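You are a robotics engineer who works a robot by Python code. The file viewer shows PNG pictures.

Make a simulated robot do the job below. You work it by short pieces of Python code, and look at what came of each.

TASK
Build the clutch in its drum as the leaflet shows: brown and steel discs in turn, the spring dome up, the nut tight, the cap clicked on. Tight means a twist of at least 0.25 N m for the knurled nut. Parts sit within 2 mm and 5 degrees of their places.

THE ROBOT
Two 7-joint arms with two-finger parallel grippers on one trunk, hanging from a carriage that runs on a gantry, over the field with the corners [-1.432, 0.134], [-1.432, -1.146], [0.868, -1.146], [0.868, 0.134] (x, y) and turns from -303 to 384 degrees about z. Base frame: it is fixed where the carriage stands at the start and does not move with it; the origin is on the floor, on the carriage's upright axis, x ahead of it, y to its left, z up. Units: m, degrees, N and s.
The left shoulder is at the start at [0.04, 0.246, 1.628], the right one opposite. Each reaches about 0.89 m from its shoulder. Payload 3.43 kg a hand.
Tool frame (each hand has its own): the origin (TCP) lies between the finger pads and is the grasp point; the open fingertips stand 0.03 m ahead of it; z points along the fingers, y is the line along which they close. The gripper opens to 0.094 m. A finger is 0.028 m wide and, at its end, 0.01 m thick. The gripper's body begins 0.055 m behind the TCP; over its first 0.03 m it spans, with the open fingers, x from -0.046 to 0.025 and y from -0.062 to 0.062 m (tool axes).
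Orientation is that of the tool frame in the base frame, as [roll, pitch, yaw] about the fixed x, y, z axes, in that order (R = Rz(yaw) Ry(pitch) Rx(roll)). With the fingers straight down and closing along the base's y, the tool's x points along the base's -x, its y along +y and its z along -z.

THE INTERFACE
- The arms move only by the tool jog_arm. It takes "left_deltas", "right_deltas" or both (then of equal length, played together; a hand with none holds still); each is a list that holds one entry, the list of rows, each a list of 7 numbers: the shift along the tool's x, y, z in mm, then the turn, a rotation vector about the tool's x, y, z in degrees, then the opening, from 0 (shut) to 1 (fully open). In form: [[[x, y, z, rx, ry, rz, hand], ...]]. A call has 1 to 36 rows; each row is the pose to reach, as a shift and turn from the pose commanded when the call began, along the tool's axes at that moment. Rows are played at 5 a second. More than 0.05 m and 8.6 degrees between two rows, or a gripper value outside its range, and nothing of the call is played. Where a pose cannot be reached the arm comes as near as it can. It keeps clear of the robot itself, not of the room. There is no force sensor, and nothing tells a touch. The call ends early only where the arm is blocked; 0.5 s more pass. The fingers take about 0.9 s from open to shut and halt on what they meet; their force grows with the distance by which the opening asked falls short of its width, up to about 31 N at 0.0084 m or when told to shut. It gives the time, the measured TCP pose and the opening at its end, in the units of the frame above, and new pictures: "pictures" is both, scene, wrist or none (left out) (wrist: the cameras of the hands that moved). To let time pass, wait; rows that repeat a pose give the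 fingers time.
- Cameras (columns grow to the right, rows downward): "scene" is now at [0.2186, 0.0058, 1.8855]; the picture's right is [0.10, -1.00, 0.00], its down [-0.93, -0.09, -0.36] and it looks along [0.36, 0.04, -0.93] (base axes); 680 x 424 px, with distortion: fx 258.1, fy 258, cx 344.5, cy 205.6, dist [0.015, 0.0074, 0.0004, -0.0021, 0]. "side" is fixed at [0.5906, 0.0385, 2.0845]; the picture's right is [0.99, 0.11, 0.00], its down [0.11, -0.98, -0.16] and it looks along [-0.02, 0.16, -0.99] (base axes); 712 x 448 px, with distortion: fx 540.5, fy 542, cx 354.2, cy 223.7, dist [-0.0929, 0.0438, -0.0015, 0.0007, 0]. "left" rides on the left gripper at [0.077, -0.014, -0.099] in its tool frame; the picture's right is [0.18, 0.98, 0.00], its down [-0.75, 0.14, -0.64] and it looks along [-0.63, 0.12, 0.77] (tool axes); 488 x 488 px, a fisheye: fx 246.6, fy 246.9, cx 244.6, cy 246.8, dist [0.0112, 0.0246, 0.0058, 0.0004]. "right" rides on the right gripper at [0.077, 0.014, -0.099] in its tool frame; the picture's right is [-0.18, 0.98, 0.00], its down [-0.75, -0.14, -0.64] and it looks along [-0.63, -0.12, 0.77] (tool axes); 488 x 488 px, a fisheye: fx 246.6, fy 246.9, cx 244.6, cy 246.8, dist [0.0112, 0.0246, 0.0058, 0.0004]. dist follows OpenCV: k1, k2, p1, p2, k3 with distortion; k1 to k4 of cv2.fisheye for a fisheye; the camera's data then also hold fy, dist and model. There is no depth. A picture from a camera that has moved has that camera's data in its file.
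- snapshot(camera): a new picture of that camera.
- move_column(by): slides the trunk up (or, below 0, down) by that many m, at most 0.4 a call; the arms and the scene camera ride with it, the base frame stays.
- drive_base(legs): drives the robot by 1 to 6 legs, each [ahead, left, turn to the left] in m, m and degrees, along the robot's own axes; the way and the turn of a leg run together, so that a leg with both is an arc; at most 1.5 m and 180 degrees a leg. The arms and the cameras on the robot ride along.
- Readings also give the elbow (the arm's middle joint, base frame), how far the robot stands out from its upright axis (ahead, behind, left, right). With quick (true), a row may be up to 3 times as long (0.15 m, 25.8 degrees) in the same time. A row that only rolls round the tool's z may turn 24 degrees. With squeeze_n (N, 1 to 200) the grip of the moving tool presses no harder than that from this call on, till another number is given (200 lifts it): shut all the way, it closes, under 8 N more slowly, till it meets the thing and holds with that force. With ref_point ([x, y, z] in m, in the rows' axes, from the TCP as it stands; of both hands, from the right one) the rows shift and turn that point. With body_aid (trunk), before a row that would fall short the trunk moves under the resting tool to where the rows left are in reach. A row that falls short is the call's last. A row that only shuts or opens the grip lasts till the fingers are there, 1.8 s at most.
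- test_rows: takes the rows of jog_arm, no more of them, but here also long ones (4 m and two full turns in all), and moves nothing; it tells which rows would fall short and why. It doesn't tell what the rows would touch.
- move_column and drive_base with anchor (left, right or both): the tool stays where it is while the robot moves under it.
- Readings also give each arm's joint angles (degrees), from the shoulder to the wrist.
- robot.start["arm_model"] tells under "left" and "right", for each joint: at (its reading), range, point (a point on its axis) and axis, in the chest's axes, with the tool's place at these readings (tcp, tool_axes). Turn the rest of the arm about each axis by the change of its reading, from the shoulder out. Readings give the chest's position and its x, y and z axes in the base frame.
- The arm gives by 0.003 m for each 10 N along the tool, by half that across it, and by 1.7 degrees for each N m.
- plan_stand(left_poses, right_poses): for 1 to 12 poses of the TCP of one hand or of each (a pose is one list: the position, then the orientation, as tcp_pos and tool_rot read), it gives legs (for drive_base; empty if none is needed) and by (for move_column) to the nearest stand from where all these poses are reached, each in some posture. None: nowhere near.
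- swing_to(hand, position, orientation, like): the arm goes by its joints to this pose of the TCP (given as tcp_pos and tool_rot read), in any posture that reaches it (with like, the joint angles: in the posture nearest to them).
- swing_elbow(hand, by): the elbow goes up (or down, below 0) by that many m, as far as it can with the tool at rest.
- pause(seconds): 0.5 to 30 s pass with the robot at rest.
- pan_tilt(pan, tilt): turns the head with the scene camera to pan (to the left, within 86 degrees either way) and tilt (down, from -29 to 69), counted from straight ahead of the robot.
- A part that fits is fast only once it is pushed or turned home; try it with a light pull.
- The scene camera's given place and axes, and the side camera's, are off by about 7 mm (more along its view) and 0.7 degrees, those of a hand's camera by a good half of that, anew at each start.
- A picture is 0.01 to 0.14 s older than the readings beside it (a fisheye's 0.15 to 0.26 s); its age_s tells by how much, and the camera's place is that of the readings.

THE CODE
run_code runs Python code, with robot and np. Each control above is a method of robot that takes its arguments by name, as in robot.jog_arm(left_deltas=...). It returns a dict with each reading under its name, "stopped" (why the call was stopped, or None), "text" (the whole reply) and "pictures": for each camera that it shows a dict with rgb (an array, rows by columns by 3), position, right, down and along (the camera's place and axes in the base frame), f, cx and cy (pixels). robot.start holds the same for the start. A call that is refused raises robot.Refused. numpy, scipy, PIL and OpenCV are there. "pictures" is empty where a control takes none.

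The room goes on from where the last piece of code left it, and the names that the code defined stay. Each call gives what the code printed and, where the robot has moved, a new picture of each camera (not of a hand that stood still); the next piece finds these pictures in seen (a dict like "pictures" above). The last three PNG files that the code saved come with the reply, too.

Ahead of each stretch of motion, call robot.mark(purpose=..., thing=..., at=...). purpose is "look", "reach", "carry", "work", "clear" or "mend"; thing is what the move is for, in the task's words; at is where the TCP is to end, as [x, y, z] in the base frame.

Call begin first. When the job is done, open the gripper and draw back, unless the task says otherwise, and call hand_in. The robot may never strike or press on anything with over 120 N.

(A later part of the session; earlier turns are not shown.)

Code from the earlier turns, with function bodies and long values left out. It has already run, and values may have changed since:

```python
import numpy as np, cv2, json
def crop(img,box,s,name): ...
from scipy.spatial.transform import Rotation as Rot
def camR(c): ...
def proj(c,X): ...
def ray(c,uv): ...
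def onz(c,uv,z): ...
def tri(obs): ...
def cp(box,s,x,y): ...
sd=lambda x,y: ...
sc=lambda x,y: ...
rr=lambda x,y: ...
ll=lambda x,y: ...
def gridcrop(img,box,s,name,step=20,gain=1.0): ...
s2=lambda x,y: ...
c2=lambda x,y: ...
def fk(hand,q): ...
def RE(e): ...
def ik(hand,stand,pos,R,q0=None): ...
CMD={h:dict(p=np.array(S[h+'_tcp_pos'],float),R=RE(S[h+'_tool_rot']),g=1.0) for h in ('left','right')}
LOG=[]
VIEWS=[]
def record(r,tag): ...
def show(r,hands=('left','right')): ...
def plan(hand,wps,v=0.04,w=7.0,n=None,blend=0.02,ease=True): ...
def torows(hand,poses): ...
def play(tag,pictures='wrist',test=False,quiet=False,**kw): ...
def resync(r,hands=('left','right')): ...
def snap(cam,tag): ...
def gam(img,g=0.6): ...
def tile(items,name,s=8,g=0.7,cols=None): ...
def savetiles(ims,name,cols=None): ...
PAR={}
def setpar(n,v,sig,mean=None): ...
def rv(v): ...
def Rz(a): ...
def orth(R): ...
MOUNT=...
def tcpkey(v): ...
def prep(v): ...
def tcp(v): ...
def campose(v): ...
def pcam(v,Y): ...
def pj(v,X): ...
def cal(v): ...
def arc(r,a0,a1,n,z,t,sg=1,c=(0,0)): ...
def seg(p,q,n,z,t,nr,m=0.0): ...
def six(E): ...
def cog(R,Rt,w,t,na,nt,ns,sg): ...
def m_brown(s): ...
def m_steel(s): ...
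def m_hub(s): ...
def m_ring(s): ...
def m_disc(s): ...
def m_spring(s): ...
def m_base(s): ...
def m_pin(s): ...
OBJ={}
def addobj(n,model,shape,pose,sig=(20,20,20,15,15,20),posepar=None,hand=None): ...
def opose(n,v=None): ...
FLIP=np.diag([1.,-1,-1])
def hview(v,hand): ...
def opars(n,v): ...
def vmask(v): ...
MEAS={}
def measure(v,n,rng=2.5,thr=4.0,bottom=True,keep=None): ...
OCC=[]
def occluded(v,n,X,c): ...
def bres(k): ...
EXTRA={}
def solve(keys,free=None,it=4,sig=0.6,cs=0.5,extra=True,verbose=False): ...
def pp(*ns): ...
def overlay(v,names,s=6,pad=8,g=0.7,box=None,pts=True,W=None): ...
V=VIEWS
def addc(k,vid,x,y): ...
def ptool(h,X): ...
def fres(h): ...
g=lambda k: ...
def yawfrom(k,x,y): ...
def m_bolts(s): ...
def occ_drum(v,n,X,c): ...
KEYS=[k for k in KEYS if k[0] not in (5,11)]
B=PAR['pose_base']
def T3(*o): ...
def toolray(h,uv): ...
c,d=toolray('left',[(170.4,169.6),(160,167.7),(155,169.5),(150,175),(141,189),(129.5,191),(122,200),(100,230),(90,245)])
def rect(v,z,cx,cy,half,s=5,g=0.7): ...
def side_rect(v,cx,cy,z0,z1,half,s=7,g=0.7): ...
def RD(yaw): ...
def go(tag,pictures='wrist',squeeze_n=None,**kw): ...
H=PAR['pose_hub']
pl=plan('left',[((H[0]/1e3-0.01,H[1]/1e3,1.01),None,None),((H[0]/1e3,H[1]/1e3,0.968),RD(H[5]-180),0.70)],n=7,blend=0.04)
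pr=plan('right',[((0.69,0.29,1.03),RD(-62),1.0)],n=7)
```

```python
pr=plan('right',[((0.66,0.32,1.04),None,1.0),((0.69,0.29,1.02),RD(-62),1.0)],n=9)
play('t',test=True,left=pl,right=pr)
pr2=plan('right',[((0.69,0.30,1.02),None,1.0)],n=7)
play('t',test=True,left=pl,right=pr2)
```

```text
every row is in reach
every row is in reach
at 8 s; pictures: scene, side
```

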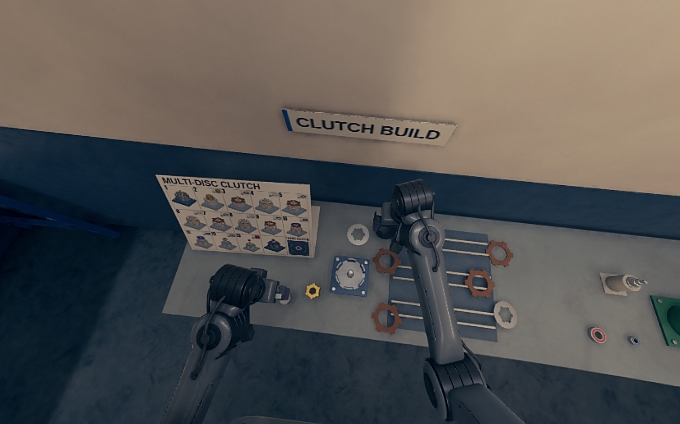

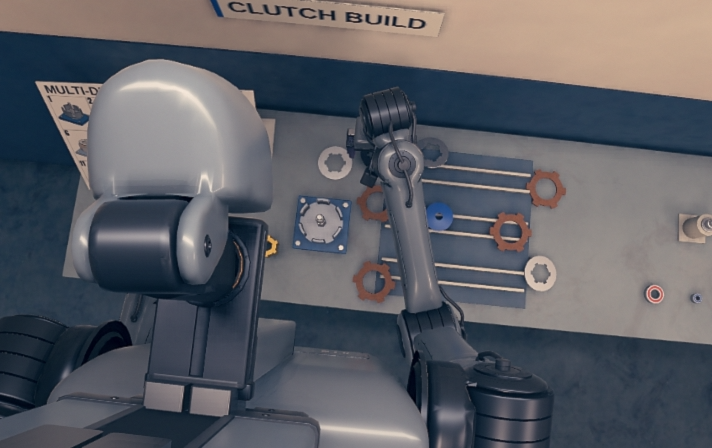

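```python
def tst(hand,poses):
    r=robot.test_rows(**{hand+'_deltas':[torows(hand,[(np.array(p,float),R,1.0) for p,R in poses])]}); print(hand,r['text'])
tst('right',[((0.66,0.32,1.04),RD(-89)),((0.69,0.29,1.02),RD(-62)),((0.615,0.286,0.92),RD(-62)),((0.6,0.27,1.03),RD(-60)),((0.55,0.25,1.035),RD(-60))])
tst('left',[((0.385,0.16,0.93),RD(-90)),((0.385,0.16,1.02),RD(-90)),((0.43,0.19,1.045),RD(-105)),((0.4975,0.224,1.045),RD(-120))])
tst('left',[((0.385,0.16,0.93),RD(-90)),((0.385,0.16,1.02),RD(-90)),((0.43,0.19,1.045),RD(-75)),((0.4975,0.224,1.045),RD(-60))])
tst('right',[((0.66,0.32,1.04),RD(-89)),((0.69,0.29,1.02),RD(-62)),((0.625,0.109,0.92),RD(-120)),((0.6,0.12,1.03),RD(-120)),((0.55,0.2,1.035),RD(-120))])
tst('right',[((0.66,0.32,1.04),RD(-89)),((0.997,0.36,0.96),RD(-120)),((0.997,0.36,0.91),RD(-120)),((0.993,0.165,0.91),RD(-60)),((0.727,0.416,0.91),RD(-90)),((0.51,0.37,0.91),RD(-90))])
```

```text
right every row is in reach
left every row is in reach
left every row is in reach
right every row is in reach
right every row is in reach
at 8 s; pictures: scene, side
```

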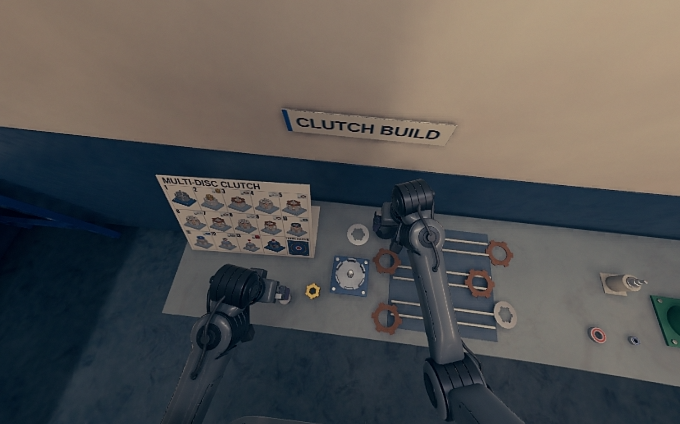

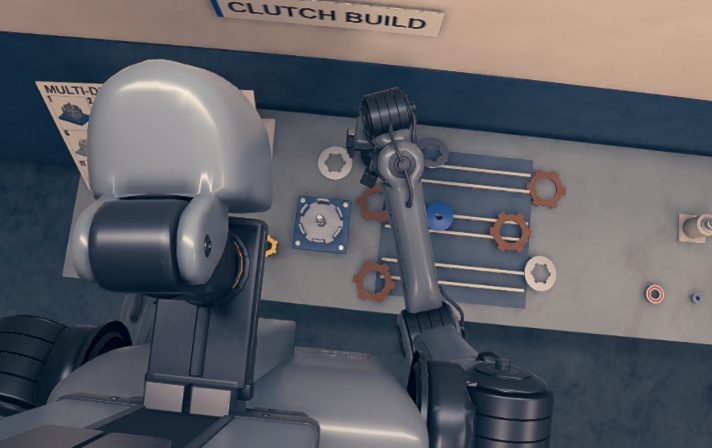

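```python
def go(tag,pictures='wrist',squeeze_n=None,**kw):
    n=max(len(x) for x in kw.values())
    args={h+'_deltas':[torows(h,list(v)+[v[-1]]*(n-len(v)))] for h,v in kw.items()}
    t=robot.test_rows(**args)['text']
    if 'every row is in reach' not in t:
        print('TEST:',t); raise RuntimeError('not in reach')
    ex={} if squeeze_n is None else dict(squeeze_n=squeeze_n)
    r=play(tag,pictures=pictures,**kw,**ex)
    for v in VIEWS:
        if 'pars' not in v: prep(v)
    return r
def last(name): return [v for v in VIEWS if v['name']==name][-1]
robot.mark(purpose='reach',thing='hub',at=[H[0]/1e3,H[1]/1e3,0.968])
pl=plan('left',[((H[0]/1e3-0.01,H[1]/1e3,1.01),None,0.8),((H[0]/1e3,H[1]/1e3,0.968),RD(H[5]-180),0.70)],n=9,blend=0.04)
r=go('prehub',left=pl,right=pr)
vl,vr=last('left'),last('right')
savetiles([overlay(vl,['hub','base','pin','nut'],W=800,pts=False),overlay(vr,['brownA','base','pin','black','steelB','spring'],W=800,pts=False)],'a.png')
```

```text
t 10.7 stopped None
left [0.3826 0.1594 0.9864] [179.9, -0.3, -90.1] open 0.0702 meas-cmd mm [-2.6 -1.4 18.4] deg [-0.3   0.1   0.66] q [-20.1, 11.7, -29.1, 115.4, 1.4, -92.4, 28.8]
right [0.6782 0.3018 1.027 ] [179.9, 0.1, -72.6] open 0.0938 meas-cmd mm [-11.8  11.8   7. ] deg [  0.05   0.13 -10.6 ] q [-3.7, -7.0, 2.3, 104.6, -32.7, -102.5, 12.7]
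chest [0.5006, -0.099, 1.5176]
at 11 s; pictures: scene, right, left, side, a.png
```

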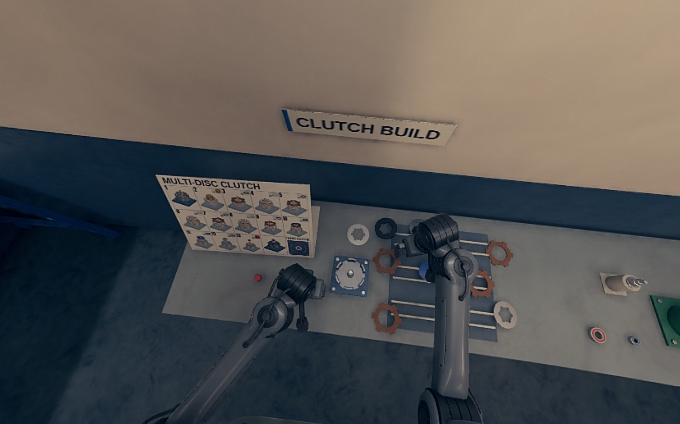

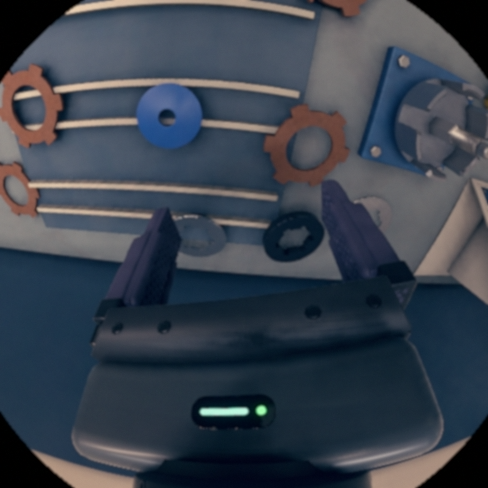

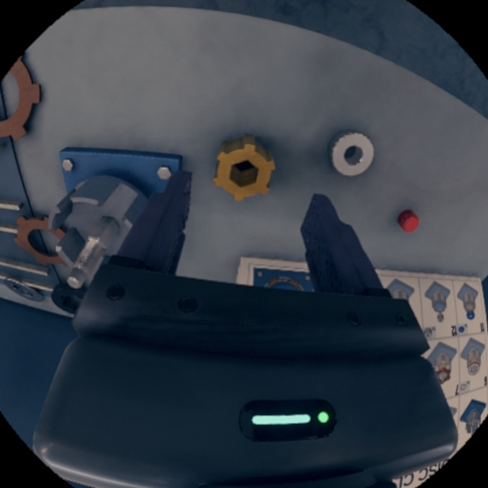

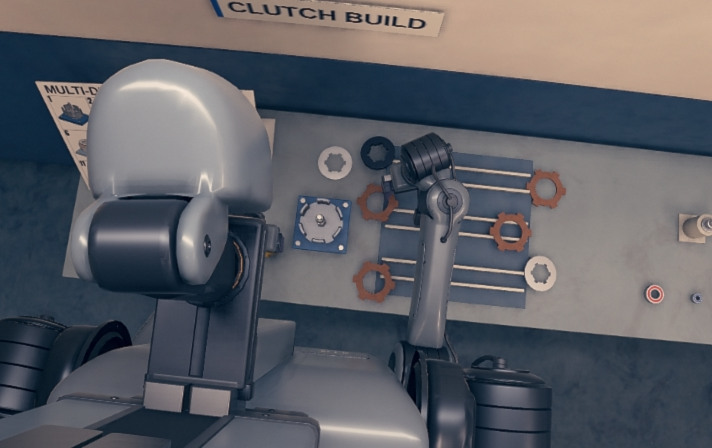

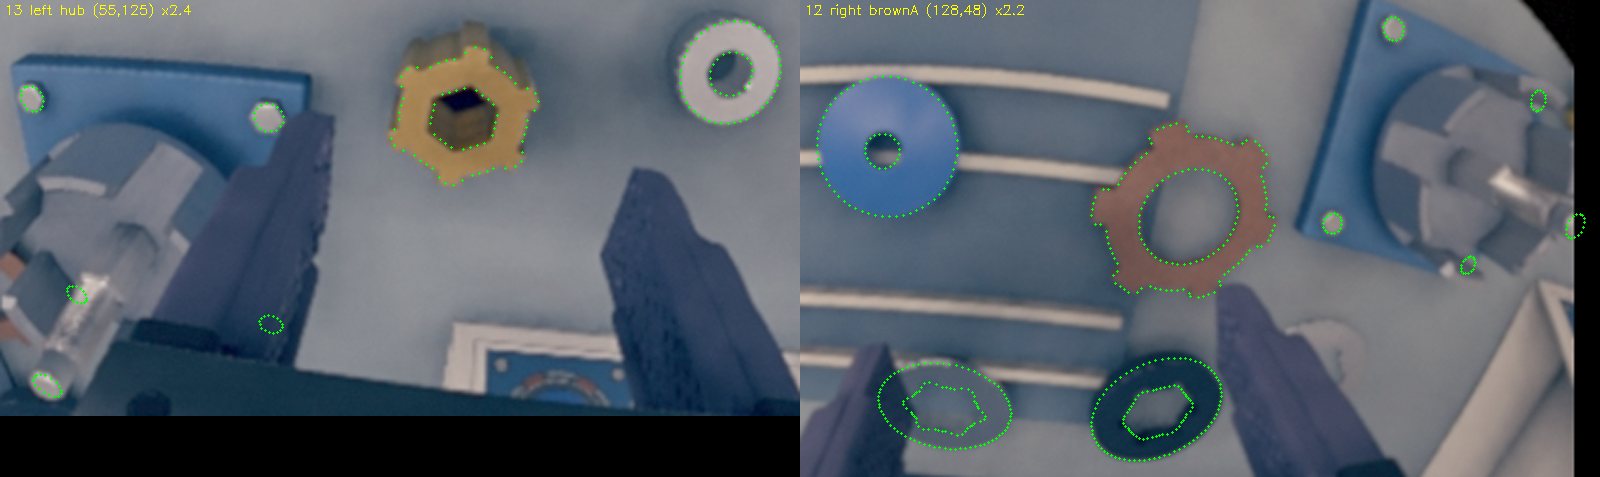

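```python
print(r['text'])
for i,(a,b) in enumerate(zip(pl,pr)): print(i+1,np.round(a[0],4),round(a[2],3),np.round(b[0],4),np.round(Rot.from_matrix(b[1]).as_euler('xyz',degrees=True),1))
```

```text
clock: 10.7
left_tcp_pos: [0.3826, 0.1594, 0.9864]
left_tool_rot: [179.9, -0.3, -90.1]
left_opening: 0.0702
left_joint angles: [-20.1, 11.7, -29.1, 115.4, 1.4, -92.4, 28.8]
left_elbow: [0.2007, -0.153, 1.195]
right_tcp_pos: [0.6782, 0.3018, 1.027]
right_tool_rot: [179.9, 0.1, -72.6]
right_opening: 0.0938
right_joint angles: [-3.7, -7.0, 2.3, 104.6, -32.7, -102.5, 12.7]
right_elbow: [0.7057, -0.045, 1.1816]
right hand out of reach, approached as far as the arm can: row 7 (row 7: the arm would meet the robot's body; short by 0.01 m and 6.0 degrees)
left joints allow a turn about the tool's z of: [250.0, -190.0]
right joints allow a turn about the tool's z of: [220.0, 0.0]
trunk travel left (down, up): [-0.671, 0.11]
robot x, y, heading: [0.5018, -0.1004, 90.9]
stands out: [0.452, 0.123, 0.37, 0.31]
chest position: [0.5006, -0.099, 1.5176]
chest axes: [[-0.0142, 0.9999, 0.0], [-0.9999, -0.0142, 0.0], [0.0, 0.0, 1.0]]
head pan, tilt: [5.6, 68.8]
1 [0.2873 0.1386 1.0718] 0.991 [0.6108 0.3443 1.0865] [180.    0.  -89.2]
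2 [0.299  0.1415 1.0635] 0.966 [0.6256 0.337  1.0725] [180.    0.  -89.2]
3 [0.3175 0.1462 1.0506] 0.926 [0.649  0.3254 1.0504] [180.    0.  -89.2]
4 [0.3369 0.1511 1.0369] 0.883 [0.6638 0.3161 1.0375] [-180.     0.   -85.7]
5 [0.3558 0.1558 1.0228] 0.841 [0.6709 0.3091 1.0328] [-180.     0.   -79.4]
6 [0.3711 0.1593 1.0062] 0.798 [0.6778 0.3022 1.0281] [180.   0. -73.]
7 [0.3801 0.1606 0.9864] 0.745 [0.6844 0.2956 1.0237] [180.   0. -67.]
8 [0.384  0.1608 0.9726] 0.711 [0.6886 0.2914 1.0209] [180.    0.  -63.3]
9 [0.3852 0.1608 0.968 ] 0.7 [0.69 0.29 1.02] [180.   0. -62.]
at 11 s; pictures: none, as the robot has not moved
```

```python
BODY={'left':np.array([(30,488),(55,300),(80,262),(100,260),(153,268),(332,287),(407,291),(440,330),(470,488)]),
      'right':np.array([(60,488),(92,300),(110,304),(169,301),(340,277),(390,270),(420,270),(450,488)])}
def boxpts(x0,x1,y0,y1,z0,z1):
    t=np.linspace(0,1,5); return np.array([(x0+(x1-x0)*a,y0+(y1-y0)*b,z0+(z1-z0)*c) for a in t for b in (0,1) for c in t])
def fingerboxes(op):
    o=[]
    for s in (1,-1): o+=[boxpts(-14,14,s*(op/2),s*(op/2+9.8),0,30.5),boxpts(-15,15,s*(op/2),s*(op/2+14.5),-50,3.5),boxpts(-16,19,s*(op/2+3),s*(op/2+18),-55,-38)]
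    return o
def vmask(v):
    if 'mask' in v: return v['mask']
    H_,W=v['rgb'].shape[:2]; m=np.ones((H_,W),np.uint8); m[:3]=0;m[-3:]=0;m[:,:3]=0;m[:,-3:]=0
    if v['name'] in BODY:
        h=v['name']; yy,xx=np.mgrid[:H_,:W]; m[np.hypot(xx-v['cx'],yy-v['cy'])>286]=0
        cv2.fillPoly(m,[BODY[h].astype(np.int32)],0)
        f=np.zeros_like(m)
        for b in fingerboxes(LOG[v['log']]['r'][h+'_opening']*1000): cv2.fillConvexPoly(f,cv2.convexHull(np.round(ptool(h,b)).astype(np.int32)),1)
        m[cv2.dilate(f,np.ones((5,5),np.uint8))>0]=0
    for g in v.get('block',[]): cv2.fillPoly(m,[np.array(g,np.int32)],0)
    v['mask']=m; return m
def addview(v,names,rngs=(2.5,1.5),glob=True,free=None):
    ks=[(v['id'],n) for n in names.split()]
    for rng in rngs:
        for i,n in ks: measure(v,n,rng)
        res=solve(ks,free=free or [v['pars'][-1]],it=2,cs=0.6,extra=False)
    for i,n in ks: measure(v,n,1.5)
    for k in ks:
        if k not in KEYS: KEYS.append(k)
    return {k[1]:(round(x,2),len(MEAS[k]['idx'])) for k,x in res.items() if k in MEAS}
print(addview(vl,'hub nut cap base brownB')); print(addview(vr,'brownA base black steelB spring brownC brownD'))
res=solve(KEYS,it=2,cs=0.4)
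pp('mount_left','mount_right','finger','pose_base','pose_hub','s_hub','pose_brownA','pose_steelA',tcpkey(vl),tcpkey(vr))
def play(tag,pictures='wrist',test=False,quiet=False,**kw):
    hands={h:kw.pop(h) for h in ('left','right') if h in kw}
    n=max(len(v) for v in hands.values()); args={}
    for h,v in hands.items():
        v=list(v)+[v[-1]]*(n-len(v)); hands[h]=v; args[h+'_deltas']=[torows(h,v)]
    if test:
        r=robot.test_rows(**args); print(r['text']); return r
    r=robot.jog_arm(**args,pictures=pictures,**kw)
    for h,v in hands.items(): CMD[h]=dict(p=v[-1][0].copy(),R=v[-1][1].copy(),g=v[-1][2])
    bad=r['stopped'] or 'out of reach' in r['text']
    if not quiet or bad: show(r,tuple(hands))
    if bad: print('!!!!',r['text']); resync(r,tuple(hands))
    record(r,tag); r['bad']=bool(bad)
    return r
resync(r); CMD['left']['g']=0.745
robot.mark(purpose='mend',thing='raise the trunk a little for wrist room, tools stay put',at=list(CMD['left']['p']))
r=robot.move_column(by=0.035,anchor='both'); show(r); print(r['text']); record(r,'column2')
```

```text
{'hub': (0.36, 81), 'nut': (0.37, 78), 'cap': (0.3, 37), 'base': (0.32, 16), 'brownB': (0.31, 29)}
{'brownA': (0.31, 79), 'base': (0.22, 20), 'black': (0.49, 69), 'steelB': (0.25, 26), 'spring': (0.35, 78), 'brownC': (0.39, 58), 'brownD': (0.32, 55)}
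mount_left [-5.91, -2.59, 2.38, -0.25, -0.31, -0.06] +- [0.42, 0.31, 0.68, 0.07, 0.08, 0.08]
mount_right [4.25, -0.62, -1.32, -0.11, -0.57, -0.06] +- [0.43, 0.29, 0.69, 0.05, 0.06, 0.08]
finger [13.51, 47.75, 30.0] +- [0.18, 0.22, 0.39]
pose_base [497.46, 223.62, 897.6, 0.0, 0.0, 0.12] +- [0.26, 0.32, 0.83, 0.0, 0.0, 0.1]
pose_hub [385.23, 160.77, 911.16, 0.0, 0.0, 89.18] +- [0.25, 0.29, 0.82, 0.0, 0.0, 0.28]
s_hub [9.86, 19.67, 23.46, 3.76, 32.86] +- [0.07, 0.08, 0.1, 0.1, 0.48]
pose_brownA [615.07, 286.24, 891.46, -5.84, -10.21, -1.92] +- [0.33, 0.42, 0.86, 0.31, 0.29, 0.16]
pose_steelA [509.99, 369.6, 881.93, 0.15, 0.26, 4.52] +- [0.34, 0.43, 0.89, 0.46, 0.44, 0.49]
tcp_left_4 [-0.5, -0.04, -0.1, 0.0, 0.03, 0.0] +- [0.27, 0.27, 0.34, 0.06, 0.05, 0.04]
tcp_right_4 [0.28, 0.26, 0.11, -0.02, -0.01, 0.02] +- [0.34, 0.32, 0.3, 0.05, 0.05, 0.04]
t 11.9 stopped None
left [0.3829 0.1595 0.9864] [179.9, -0.3, -90.1] open 0.0702 meas-cmd mm [0.3 0.1 0. ] deg [0. 0. 0.] q [-19.8, 11.3, -29.0, 109.9, 1.4, -87.4, 28.7]
right [0.6782 0.302  1.027 ] [179.9, 0.1, -72.6] open 0.0938 meas-cmd mm [0.  0.2 0. ] deg [0. 0. 0.] q [-3.7, -4.1, 0.6, 99.6, -33.9, -97.0, 16.2]
chest [0.5008, -0.1001, 1.5496]
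clock: 11.9
left_tcp_pos: [0.3829, 0.1595, 0.9864]
left_tool_rot: [179.9, -0.3, -90.1]
left_opening: 0.0702
left_joint angles: [-19.8, 11.3, -29.0, 109.9, 1.4, -87.4, 28.7]
left_elbow: [0.2016, -0.1501, 1.2229]
right_tcp_pos: [0.6782, 0.302, 1.027]
right_tool_rot: [179.9, 0.1, -72.6]
right_opening: 0.0938
right_joint angles: [-3.7, -4.1, 0.6, 99.6, -33.9, -97.0, 16.2]
right_elbow: [0.7203, -0.0467, 1.2116]
trunk travel left (down, up): [-0.706, 0.075]
robot x, y, heading: [0.5018, -0.1004, 90.9]
stands out: [0.453, 0.121, 0.368, 0.307]
chest position: [0.5008, -0.1001, 1.5496]
chest axes: [[-0.0142, 0.9999, 0.0], [-0.9999, -0.0142, 0.0], [0.0, 0.0, 1.0]]
head pan, tilt: [5.6, 68.8]
at 12 s; pictures: scene, side
```

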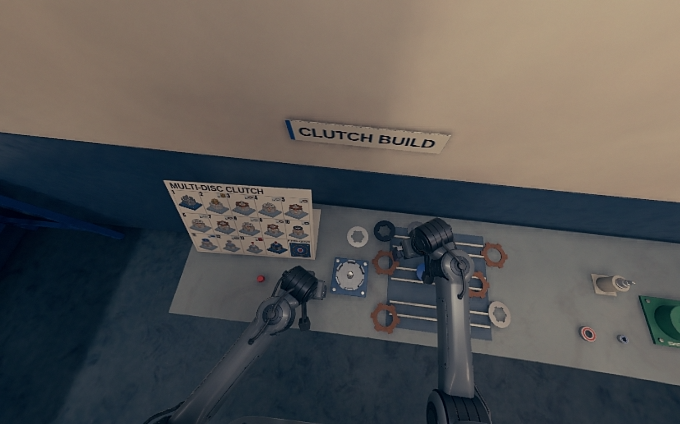

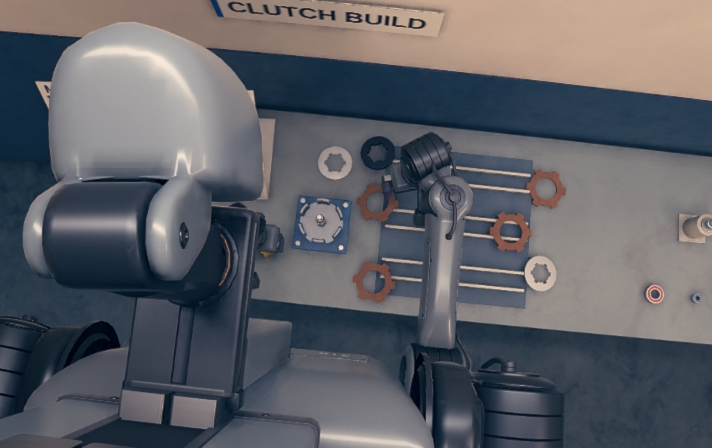

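```python
H=PAR['pose_hub'].copy()
robot.mark(purpose='reach',thing='hub',at=[H[0]/1e3,H[1]/1e3,0.927])
r=go('hubdown',left=plan('left',[((H[0]/1e3,H[1]/1e3,0.955),RD(H[5]-180),0.66),((H[0]/1e3,H[1]/1e3,0.927),None,0.62)],v=0.02))
vl=last('left'); print(addview(vl,'hub nut cap'))
pp(tcpkey(vl))
def intool(n,v):
    p,R=opose(n,v); tp,tR=tcp(v); F=tR@FLIP; q=F.T@(p-tp); Q=F.T@R
    nz=Q[:,2]; ax=np.cross([0,0,1],nz); a=np.degrees(np.arccos(np.clip(nz[2],-1,1))); tl=ax/max(np.linalg.norm(ax),1e-9)*a
    Y=rv(tl).T@Q; return np.r_[q,tl[:2],np.degrees(np.arctan2(Y[1,0],Y[0,0]))]
print(np.round(intool('hub',vl),2))
savetiles([overlay(vl,['hub'],W=700,pad=40)],'a.png')
```

```text
t 13.6 stopped None
left [0.3851 0.1626 0.9417] [177.9, 0.2, -90.3] open 0.0586 meas-cmd mm [-0.1  1.8 14.7] deg [0.22 2.1  0.53] q [-16.1, 12.7, -33.8, 100.8, 4.1, -81.5, 30.7]
chest [0.4997, -0.1001, 1.5507]
{'hub': (0.83, 13), 'nut': (0.4, 78), 'cap': (0.33, 39)}
tcp_left_6 [-0.7, -2.02, 0.01, -0.04, -0.01, 0.08] +- [0.18, 0.14, 0.27, 0.06, 0.05, 0.05]
[-5.4000e-01  2.1000e+00 -3.0380e+01  2.0800e+00 -1.6000e-01  1.7939e+02]
at 14 s; pictures: scene, left, side, a.png
```

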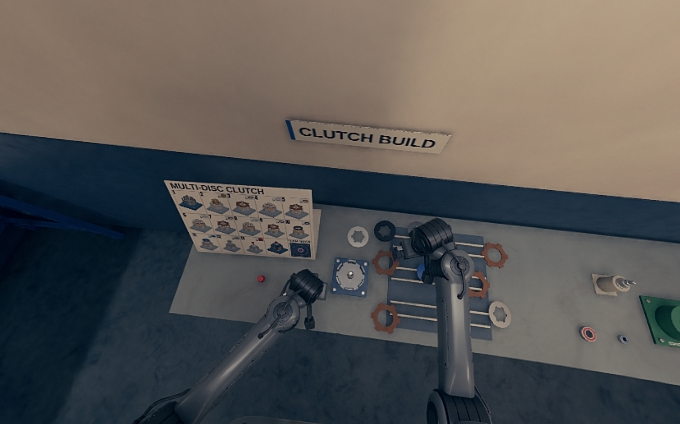

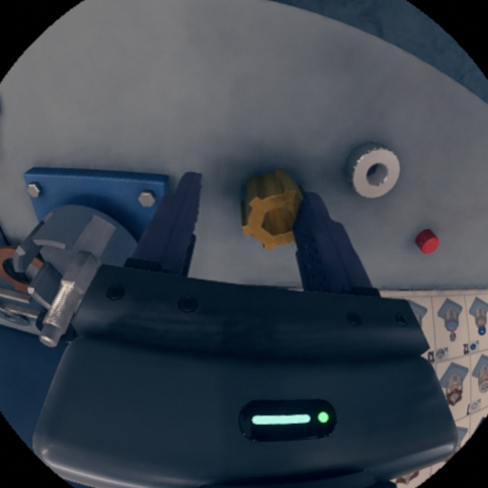

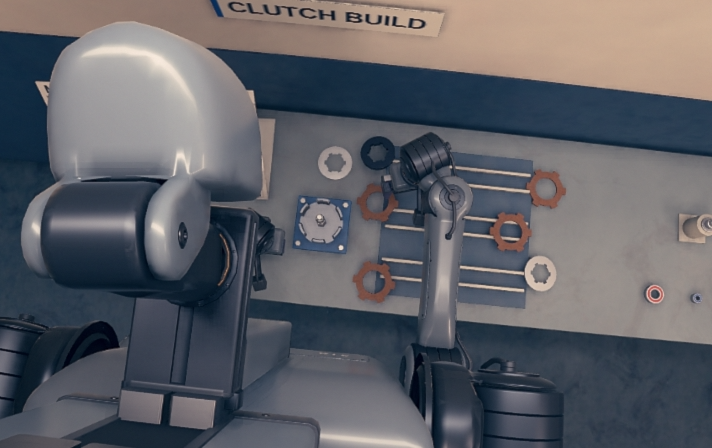

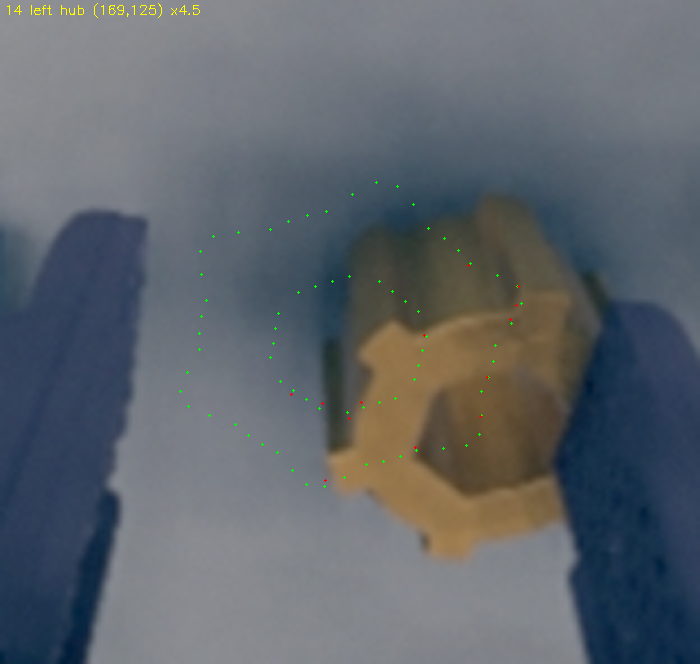

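```python
print(r['text'])
KEYS[:]=[k for k in KEYS if k[0]!=vl['id']]
keep=CMD['left']; CMD['left']=dict(LOG[-2]['cmd']['left']); CMD['left']['g']=float(CMD['left']['g'])
pz=plan('left',[((H[0]/1e3,H[1]/1e3,0.955),RD(H[5]-180),0.66),((H[0]/1e3,H[1]/1e3,0.927),None,0.62)],v=0.02)
print(np.round(torows('left',pz),2)); CMD['left']=keep
X=onz(cal(vl),[(169+492/4.5,125+430/4.5),(169+345/4.5,125+475/4.5),(169+450/4.5,125+552/4.5),(169+380/4.5,125+340/4.5)],911)
print(X)
a=np.degrees(np.arctan2(*(X[2]-X[0])[1::-1]))
addobj('hub2',m_hub,'s_hub',[*X[0],0,0,a],sig=(20,20,20,20,20,20))
for rng in (4,3,2,1.5):
    measure(vl,'hub2',rng,thr=2); print(solve([(vl['id'],'hub2')],free=['pose_hub2'],extra=False))
pp('pose_hub2')
vs=snap('side','mis'); vc=snap('scene','mis'); vr=snap('right','mis'); vl2=snap('left','mis')
savetiles([overlay(vl,['hub2'],W=700,pad=40),overlay(vl2,['hub2'],W=700,pad=40)],'a.png')
print(vl2['position'],vl2['age_s'],vl['position'],vl['age_s'])
```

```text
clock: 13.6
left_tcp_pos: [0.3851, 0.1626, 0.9417]
left_tool_rot: [177.9, 0.2, -90.3]
left_opening: 0.0586
left_joint angles: [-16.1, 12.7, -33.8, 100.8, 4.1, -81.5, 30.7]
left_elbow: [0.1966, -0.1308, 1.2211]
right_tcp_pos: [0.6776, 0.3028, 1.0274]
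right_tool_rot: [179.8, 0.1, -72.6]
right_opening: 0.0938
right_joint angles: [-3.7, -3.9, 0.6, 99.4, -33.8, -96.8, 16.2]
right_elbow: [0.726, -0.0483, 1.209]
left joints allow a turn about the tool's z of: [340.0, -110.0]
trunk travel left (down, up): [-0.706, 0.075]
robot x, y, heading: [0.5018, -0.1004, 90.9]
stands out: [0.453, 0.102, 0.377, 0.307]
chest position: [0.4997, -0.1001, 1.5507]
chest axes: [[-0.0142, 0.9999, -0.0001], [-0.9999, -0.0142, 0.0008], [0.0008, 0.0001, 1.0]]
head pan, tilt: [5.6, 68.8]
[[-2.400e-01 -4.200e-01  4.930e+00  2.000e-02 -5.000e-02  1.100e-01
   7.300e-01]
 [-9.600e-01 -1.670e+00  1.970e+01  6.000e-02 -1.900e-01  4.500e-01
   6.900e-01]
 [-1.560e+00 -2.660e+00  3.964e+01  1.000e-01 -3.000e-01  7.200e-01
   6.500e-01]
 [-1.660e+00 -2.720e+00  5.446e+01  1.000e-01 -3.000e-01  7.200e-01
   6.300e-01]
 [-1.690e+00 -2.730e+00  5.939e+01  1.000e-01 -3.000e-01  7.200e-01
   6.200e-01]]
[[362.60787289 170.93209506 911.        ]
 [381.54416318 181.9402757  911.        ]
 [362.99690111 193.87956126 911.        ]
 [381.09272217 159.35150878 911.        ]]
{(14, 'hub2'): 0.43571217788483896}
{(14, 'hub2'): 0.4222893124267883}
{(14, 'hub2'): 0.41786840216349963}
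{(14, 'hub2'): 0.4164171709684068}
pose_hub2 [362.44, 171.98, 910.49, 0.31, 0.17, 86.79] +- [0.16, 0.39, 0.58, 0.47, 0.56, 0.49]
[0.4018 0.0832 1.0395] 0.235 [0.4018 0.0832 1.0395] 0.235
at 14 s; pictures: a.png
```

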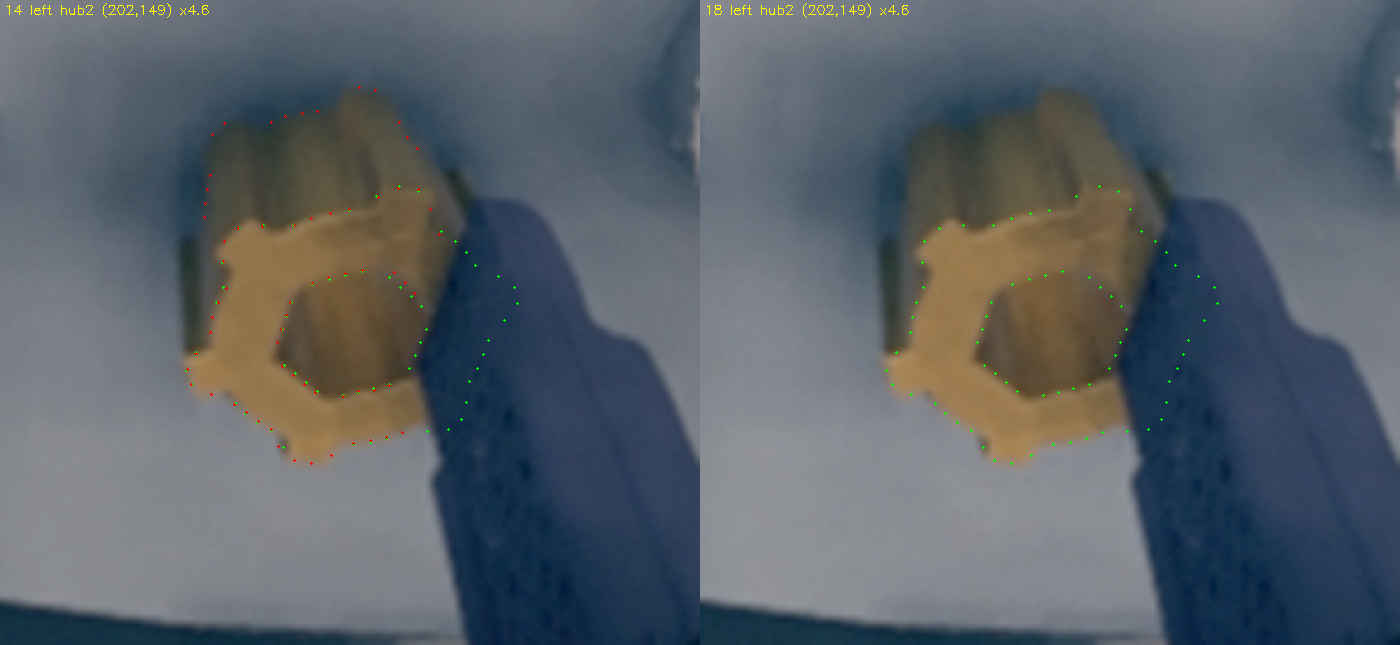

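```python
H=PAR['pose_hub2'].copy()
robot.mark(purpose='mend',thing='hub (lift the finger off it and centre over its new place)',at=[H[0]/1e3,H[1]/1e3,0.950])
p0=CMD['left']['p']
r=go('hub_re',left=plan('left',[((p0[0],p0[1],0.957),None,0.66),((H[0]/1e3,H[1]/1e3,0.956),RD(H[5]-180),0.70),((H[0]/1e3,H[1]/1e3,0.949),None,0.70)],v=0.015,blend=0.008))
vl=last('left'); print(addview(vl,'nut cap base'))
setpar('pose_hub2',[H[0],H[1],911,0,0,H[5]],(20,20,0.5,1e-6,1e-6,20))
for rng in (4,3,2,1.5):
    measure(vl,'hub2',rng,thr=2); res=solve([(vl['id'],'hub2')],free=['pose_hub2'],extra=False)
print(res); pp('pose_hub2',tcpkey(vl)); print(np.round(intool('hub2',vl),2).tolist())
savetiles([overlay(vl,['hub2'],W=700,pad=40)],'a.png')
```

```text
t 15.4 stopped None
left [0.3629 0.1717 0.9492] [180.0, 0.3, -93.2] open 0.0657 meas-cmd mm [ 0.5 -0.3  0.2] deg [ 0.3  -0.02  0.01] q [-19.3, 9.5, -24.0, 102.9, -2.1, -81.2, 23.9]
chest [0.5011, -0.0989, 1.5508]
{'nut': (0.39, 79), 'cap': (0.26, 39), 'base': (0.31, 19)}
{(19, 'hub2'): 0.3499580487126748}
pose_hub2 [361.97, 171.56, 911.06, 0.0, 0.0, 86.88] +- [0.08, 0.17, 0.31, 0.0, 0.0, 0.33]
tcp_left_7 [-0.43, -0.32, 0.63, -0.0, 0.01, 0.01] +- [0.12, 0.1, 0.13, 0.06, 0.04, 0.04]
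[-0.07, -0.48, -38.42, 0.01, -0.3, -179.94]
at 15 s; pictures: scene, left, side, a.png
```

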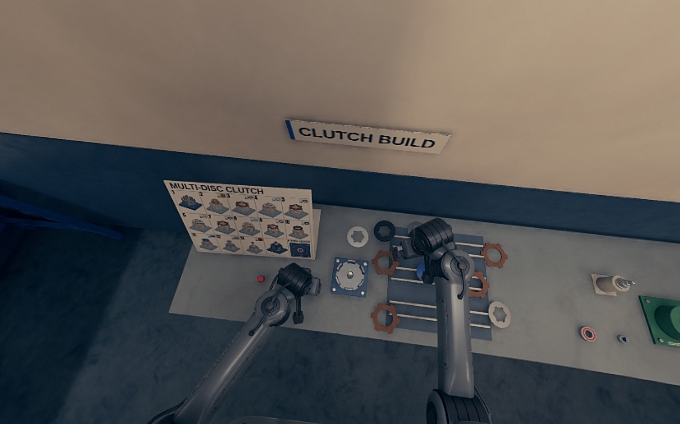

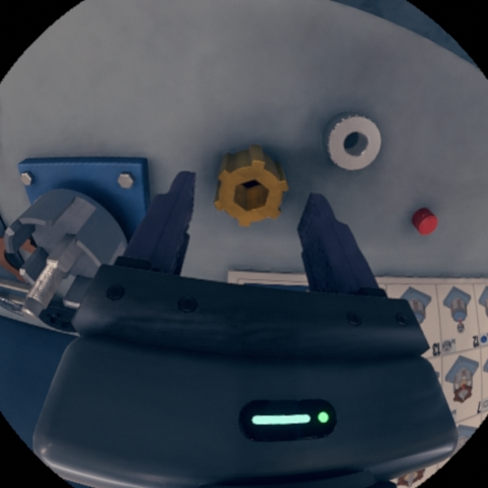

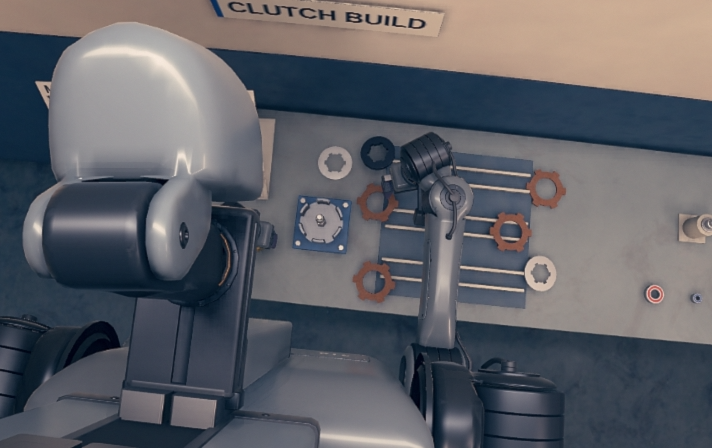

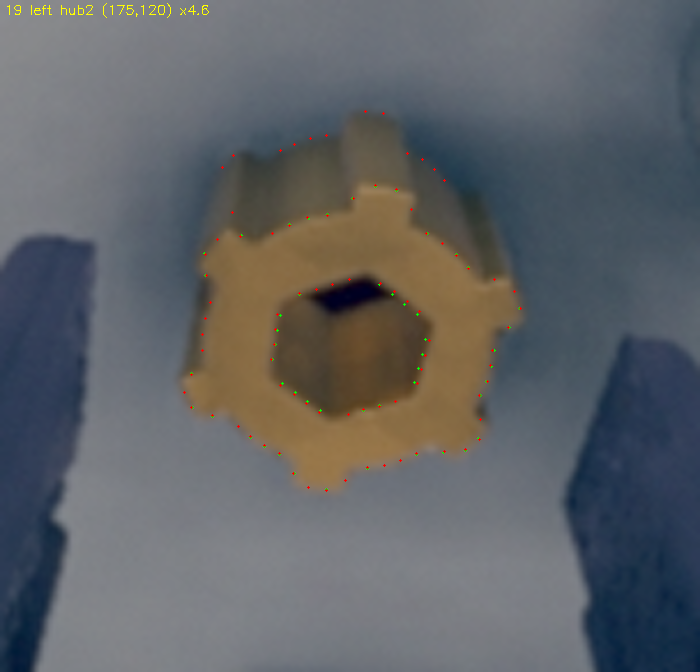

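```python
KEYS.append((vl['id'],'hub2'))
def trim(h,r,k=0.5,v=None):
    """move the book-keeping of the commanded pose towards the measured one (free air only)"""
    p=np.array(r[h+'_tcp_pos']); R=RE(r[h+'_tool_rot'])
    if v is not None: p,R=tcp(v); p=p/1e3
    CMD[h]['p']=CMD[h]['p']+k*(p-CMD[h]['p'])
    CMD[h]['R']=Rot.from_rotvec(k*Rot.from_matrix(R@CMD[h]['R'].T).as_rotvec()).as_matrix()@CMD[h]['R']
trim('left',r,0.8,vl)
H=PAR['pose_hub2'].copy()
robot.mark(purpose='reach',thing='hub',at=[H[0]/1e3,H[1]/1e3,0.927])
pl=plan('left',[((H[0]/1e3,H[1]/1e3,0.927),RD(H[5]-180),0.64)],v=0.012)
pl+=[(pl[-1][0],pl[-1][1],0.0)]
r=go('hub_grip',left=pl,squeeze_n=20)
vl=last('left'); print(addview(vl,'nut cap'))
addobj('in_hub',m_hub,'s_hub',[0,0,-16,0,0,180],sig=(3,3,3,1,1,5),hand='left')
def fit(n,views,rngs=(3,2,1.5),thr=2.5,free=None,**kw):
    for rng in rngs:
        for v in views: measure(v,n,rng,thr=thr,**kw)
        res=solve([(v['id'],n) for v in views],free=free or [OBJ[n]['pose']],extra=False,it=3)
    print(n,{k[0]:(round(x,2),len(MEAS[k]['idx'])) for k,x in res.items()}); pp(OBJ[n]['pose'])
fit('in_hub',[vl]); savetiles([overlay(vl,['in_hub'],W=700,pad=40)],'a.png')
```

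```text
t 17.5 stopped None
left [0.3609 0.1725 0.927 ] [180.0, 0.2, -93.2] open 0.0449 meas-cmd mm [-1.1  0.9  0. ] deg [ 0.2  -0.01 -0.08] q [-18.5, 9.2, -24.2, 98.7, -2.0, -77.9, 23.8]
chest [0.501, -0.0989, 1.5509]
{'nut': (0.42, 77), 'cap': (0.33, 38)}
in_hub {20: (0.5, 72)}
pose_in_hub [-0.55, -0.04, -16.19, -0.16, -0.11, 179.7] +- [0.23, 0.1, 0.39, 0.5, 0.34, 0.41]
at 18 s; pictures: scene, left, side, a.png
```

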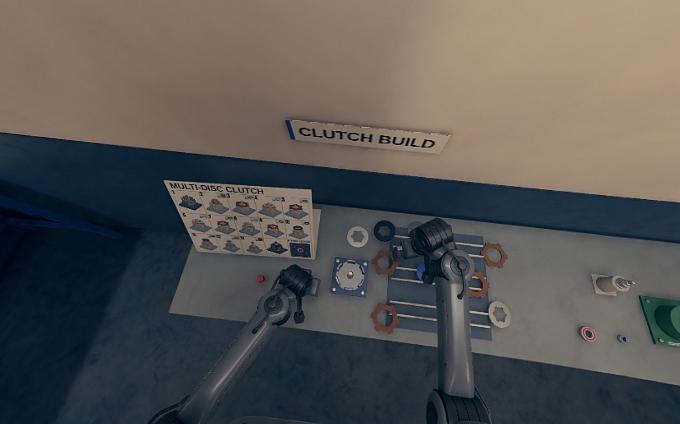

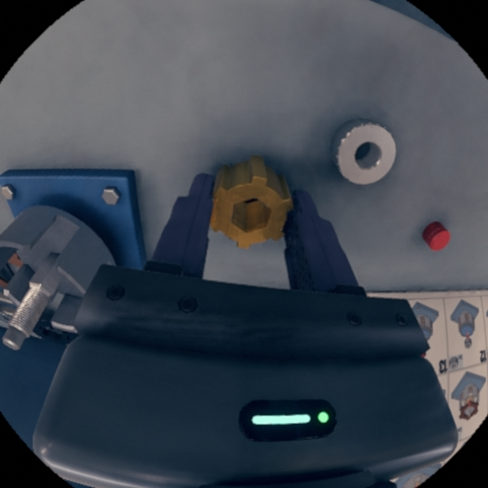

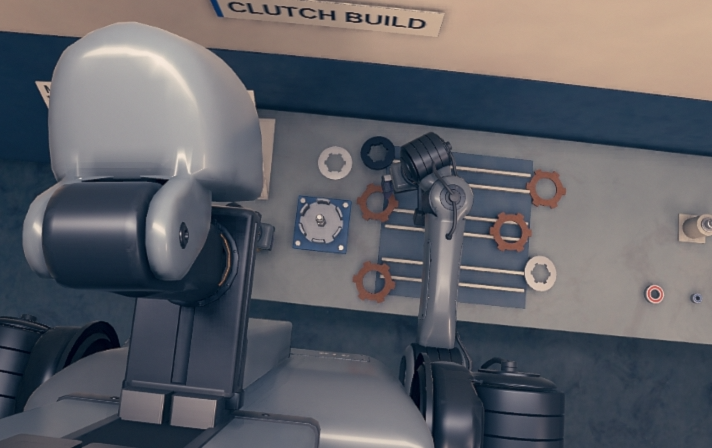

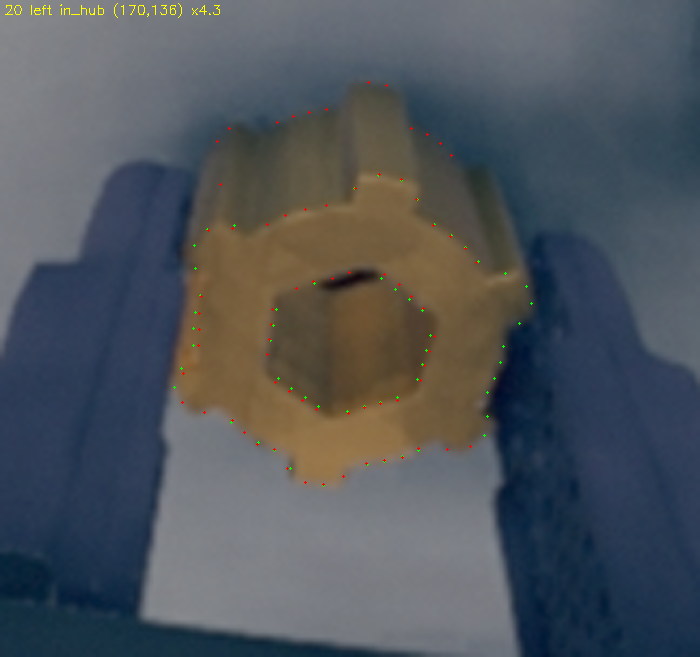

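```python
def tcp_for(n,pos,yaw,tilt=(0,0)):
    """TCP pose (m) that puts the held thing n at pos (mm) with that yaw"""
    q=PAR[OBJ[n]['pose']]; Ro=rv([q[3],q[4],0])@Rz(q[5]); F=rv([tilt[0],tilt[1],0])@Rz(yaw)@Ro.T
    return (np.array(pos,float)-F@q[:3])/1e3,F@FLIP
B=PAR['pose_base']
p,R=tcp_for('in_hub',(B[0],B[1],1025),60.1); print(p,Rot.from_matrix(R).as_euler('xyz',degrees=True))
robot.mark(purpose='carry',thing='hub',at=list(p))
c=CMD['left']['p']
pl=plan('left',[((c[0],c[1],0.96),None,0),((0.40,0.187,1.03),RD(-104),0),((0.46,0.21,1.048),RD(-116),0),(p,R,0)],v=0.035,blend=0.03)
print(np.round([x[0] for x in pl],3))
r=go('hub_over',left=pl)
vl=last('left'); vr=snap('right','hub_over'); prep(vr); vr['with_left']=vl
fit('in_hub',[vl])
savetiles([overlay(vl,['in_hub','base','pin'],W=800,pad=20),overlay(vr,['in_hub','base','pin'],W=800,pad=20)],'a.png')
```

```text
[0.49717039 0.22311308 1.04118624] [-1.79843114e+02  1.07416885e-01 -1.19595676e+02]
[[0.362 0.172 0.934]
 [0.364 0.172 0.954]
 [0.375 0.177 0.983]
 [0.391 0.183 1.012]
 [0.413 0.192 1.033]
 [0.443 0.203 1.042]
 [0.472 0.214 1.045]
 [0.491 0.221 1.042]
 [0.497 0.223 1.041]]
t 20.0 stopped None
left [0.4972 0.2231 1.042 ] [-179.7, 0.1, -119.7] open 0.0449 meas-cmd mm [ 0.  -0.   0.8] deg [-0.08 -0.12 -0.1 ] q [-3.3, 0.6, -37.7, 101.2, -9.8, -98.3, 16.8]
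chest [0.5011, -0.099, 1.5508]
in_hub {21: (0.48, 71)}
pose_in_hub [-0.49, -0.08, -16.11, 0.23, 0.1, 179.43] +- [0.27, 0.1, 0.39, 0.46, 0.39, 0.46]
at 20 s; pictures: scene, left, side, a.png
```

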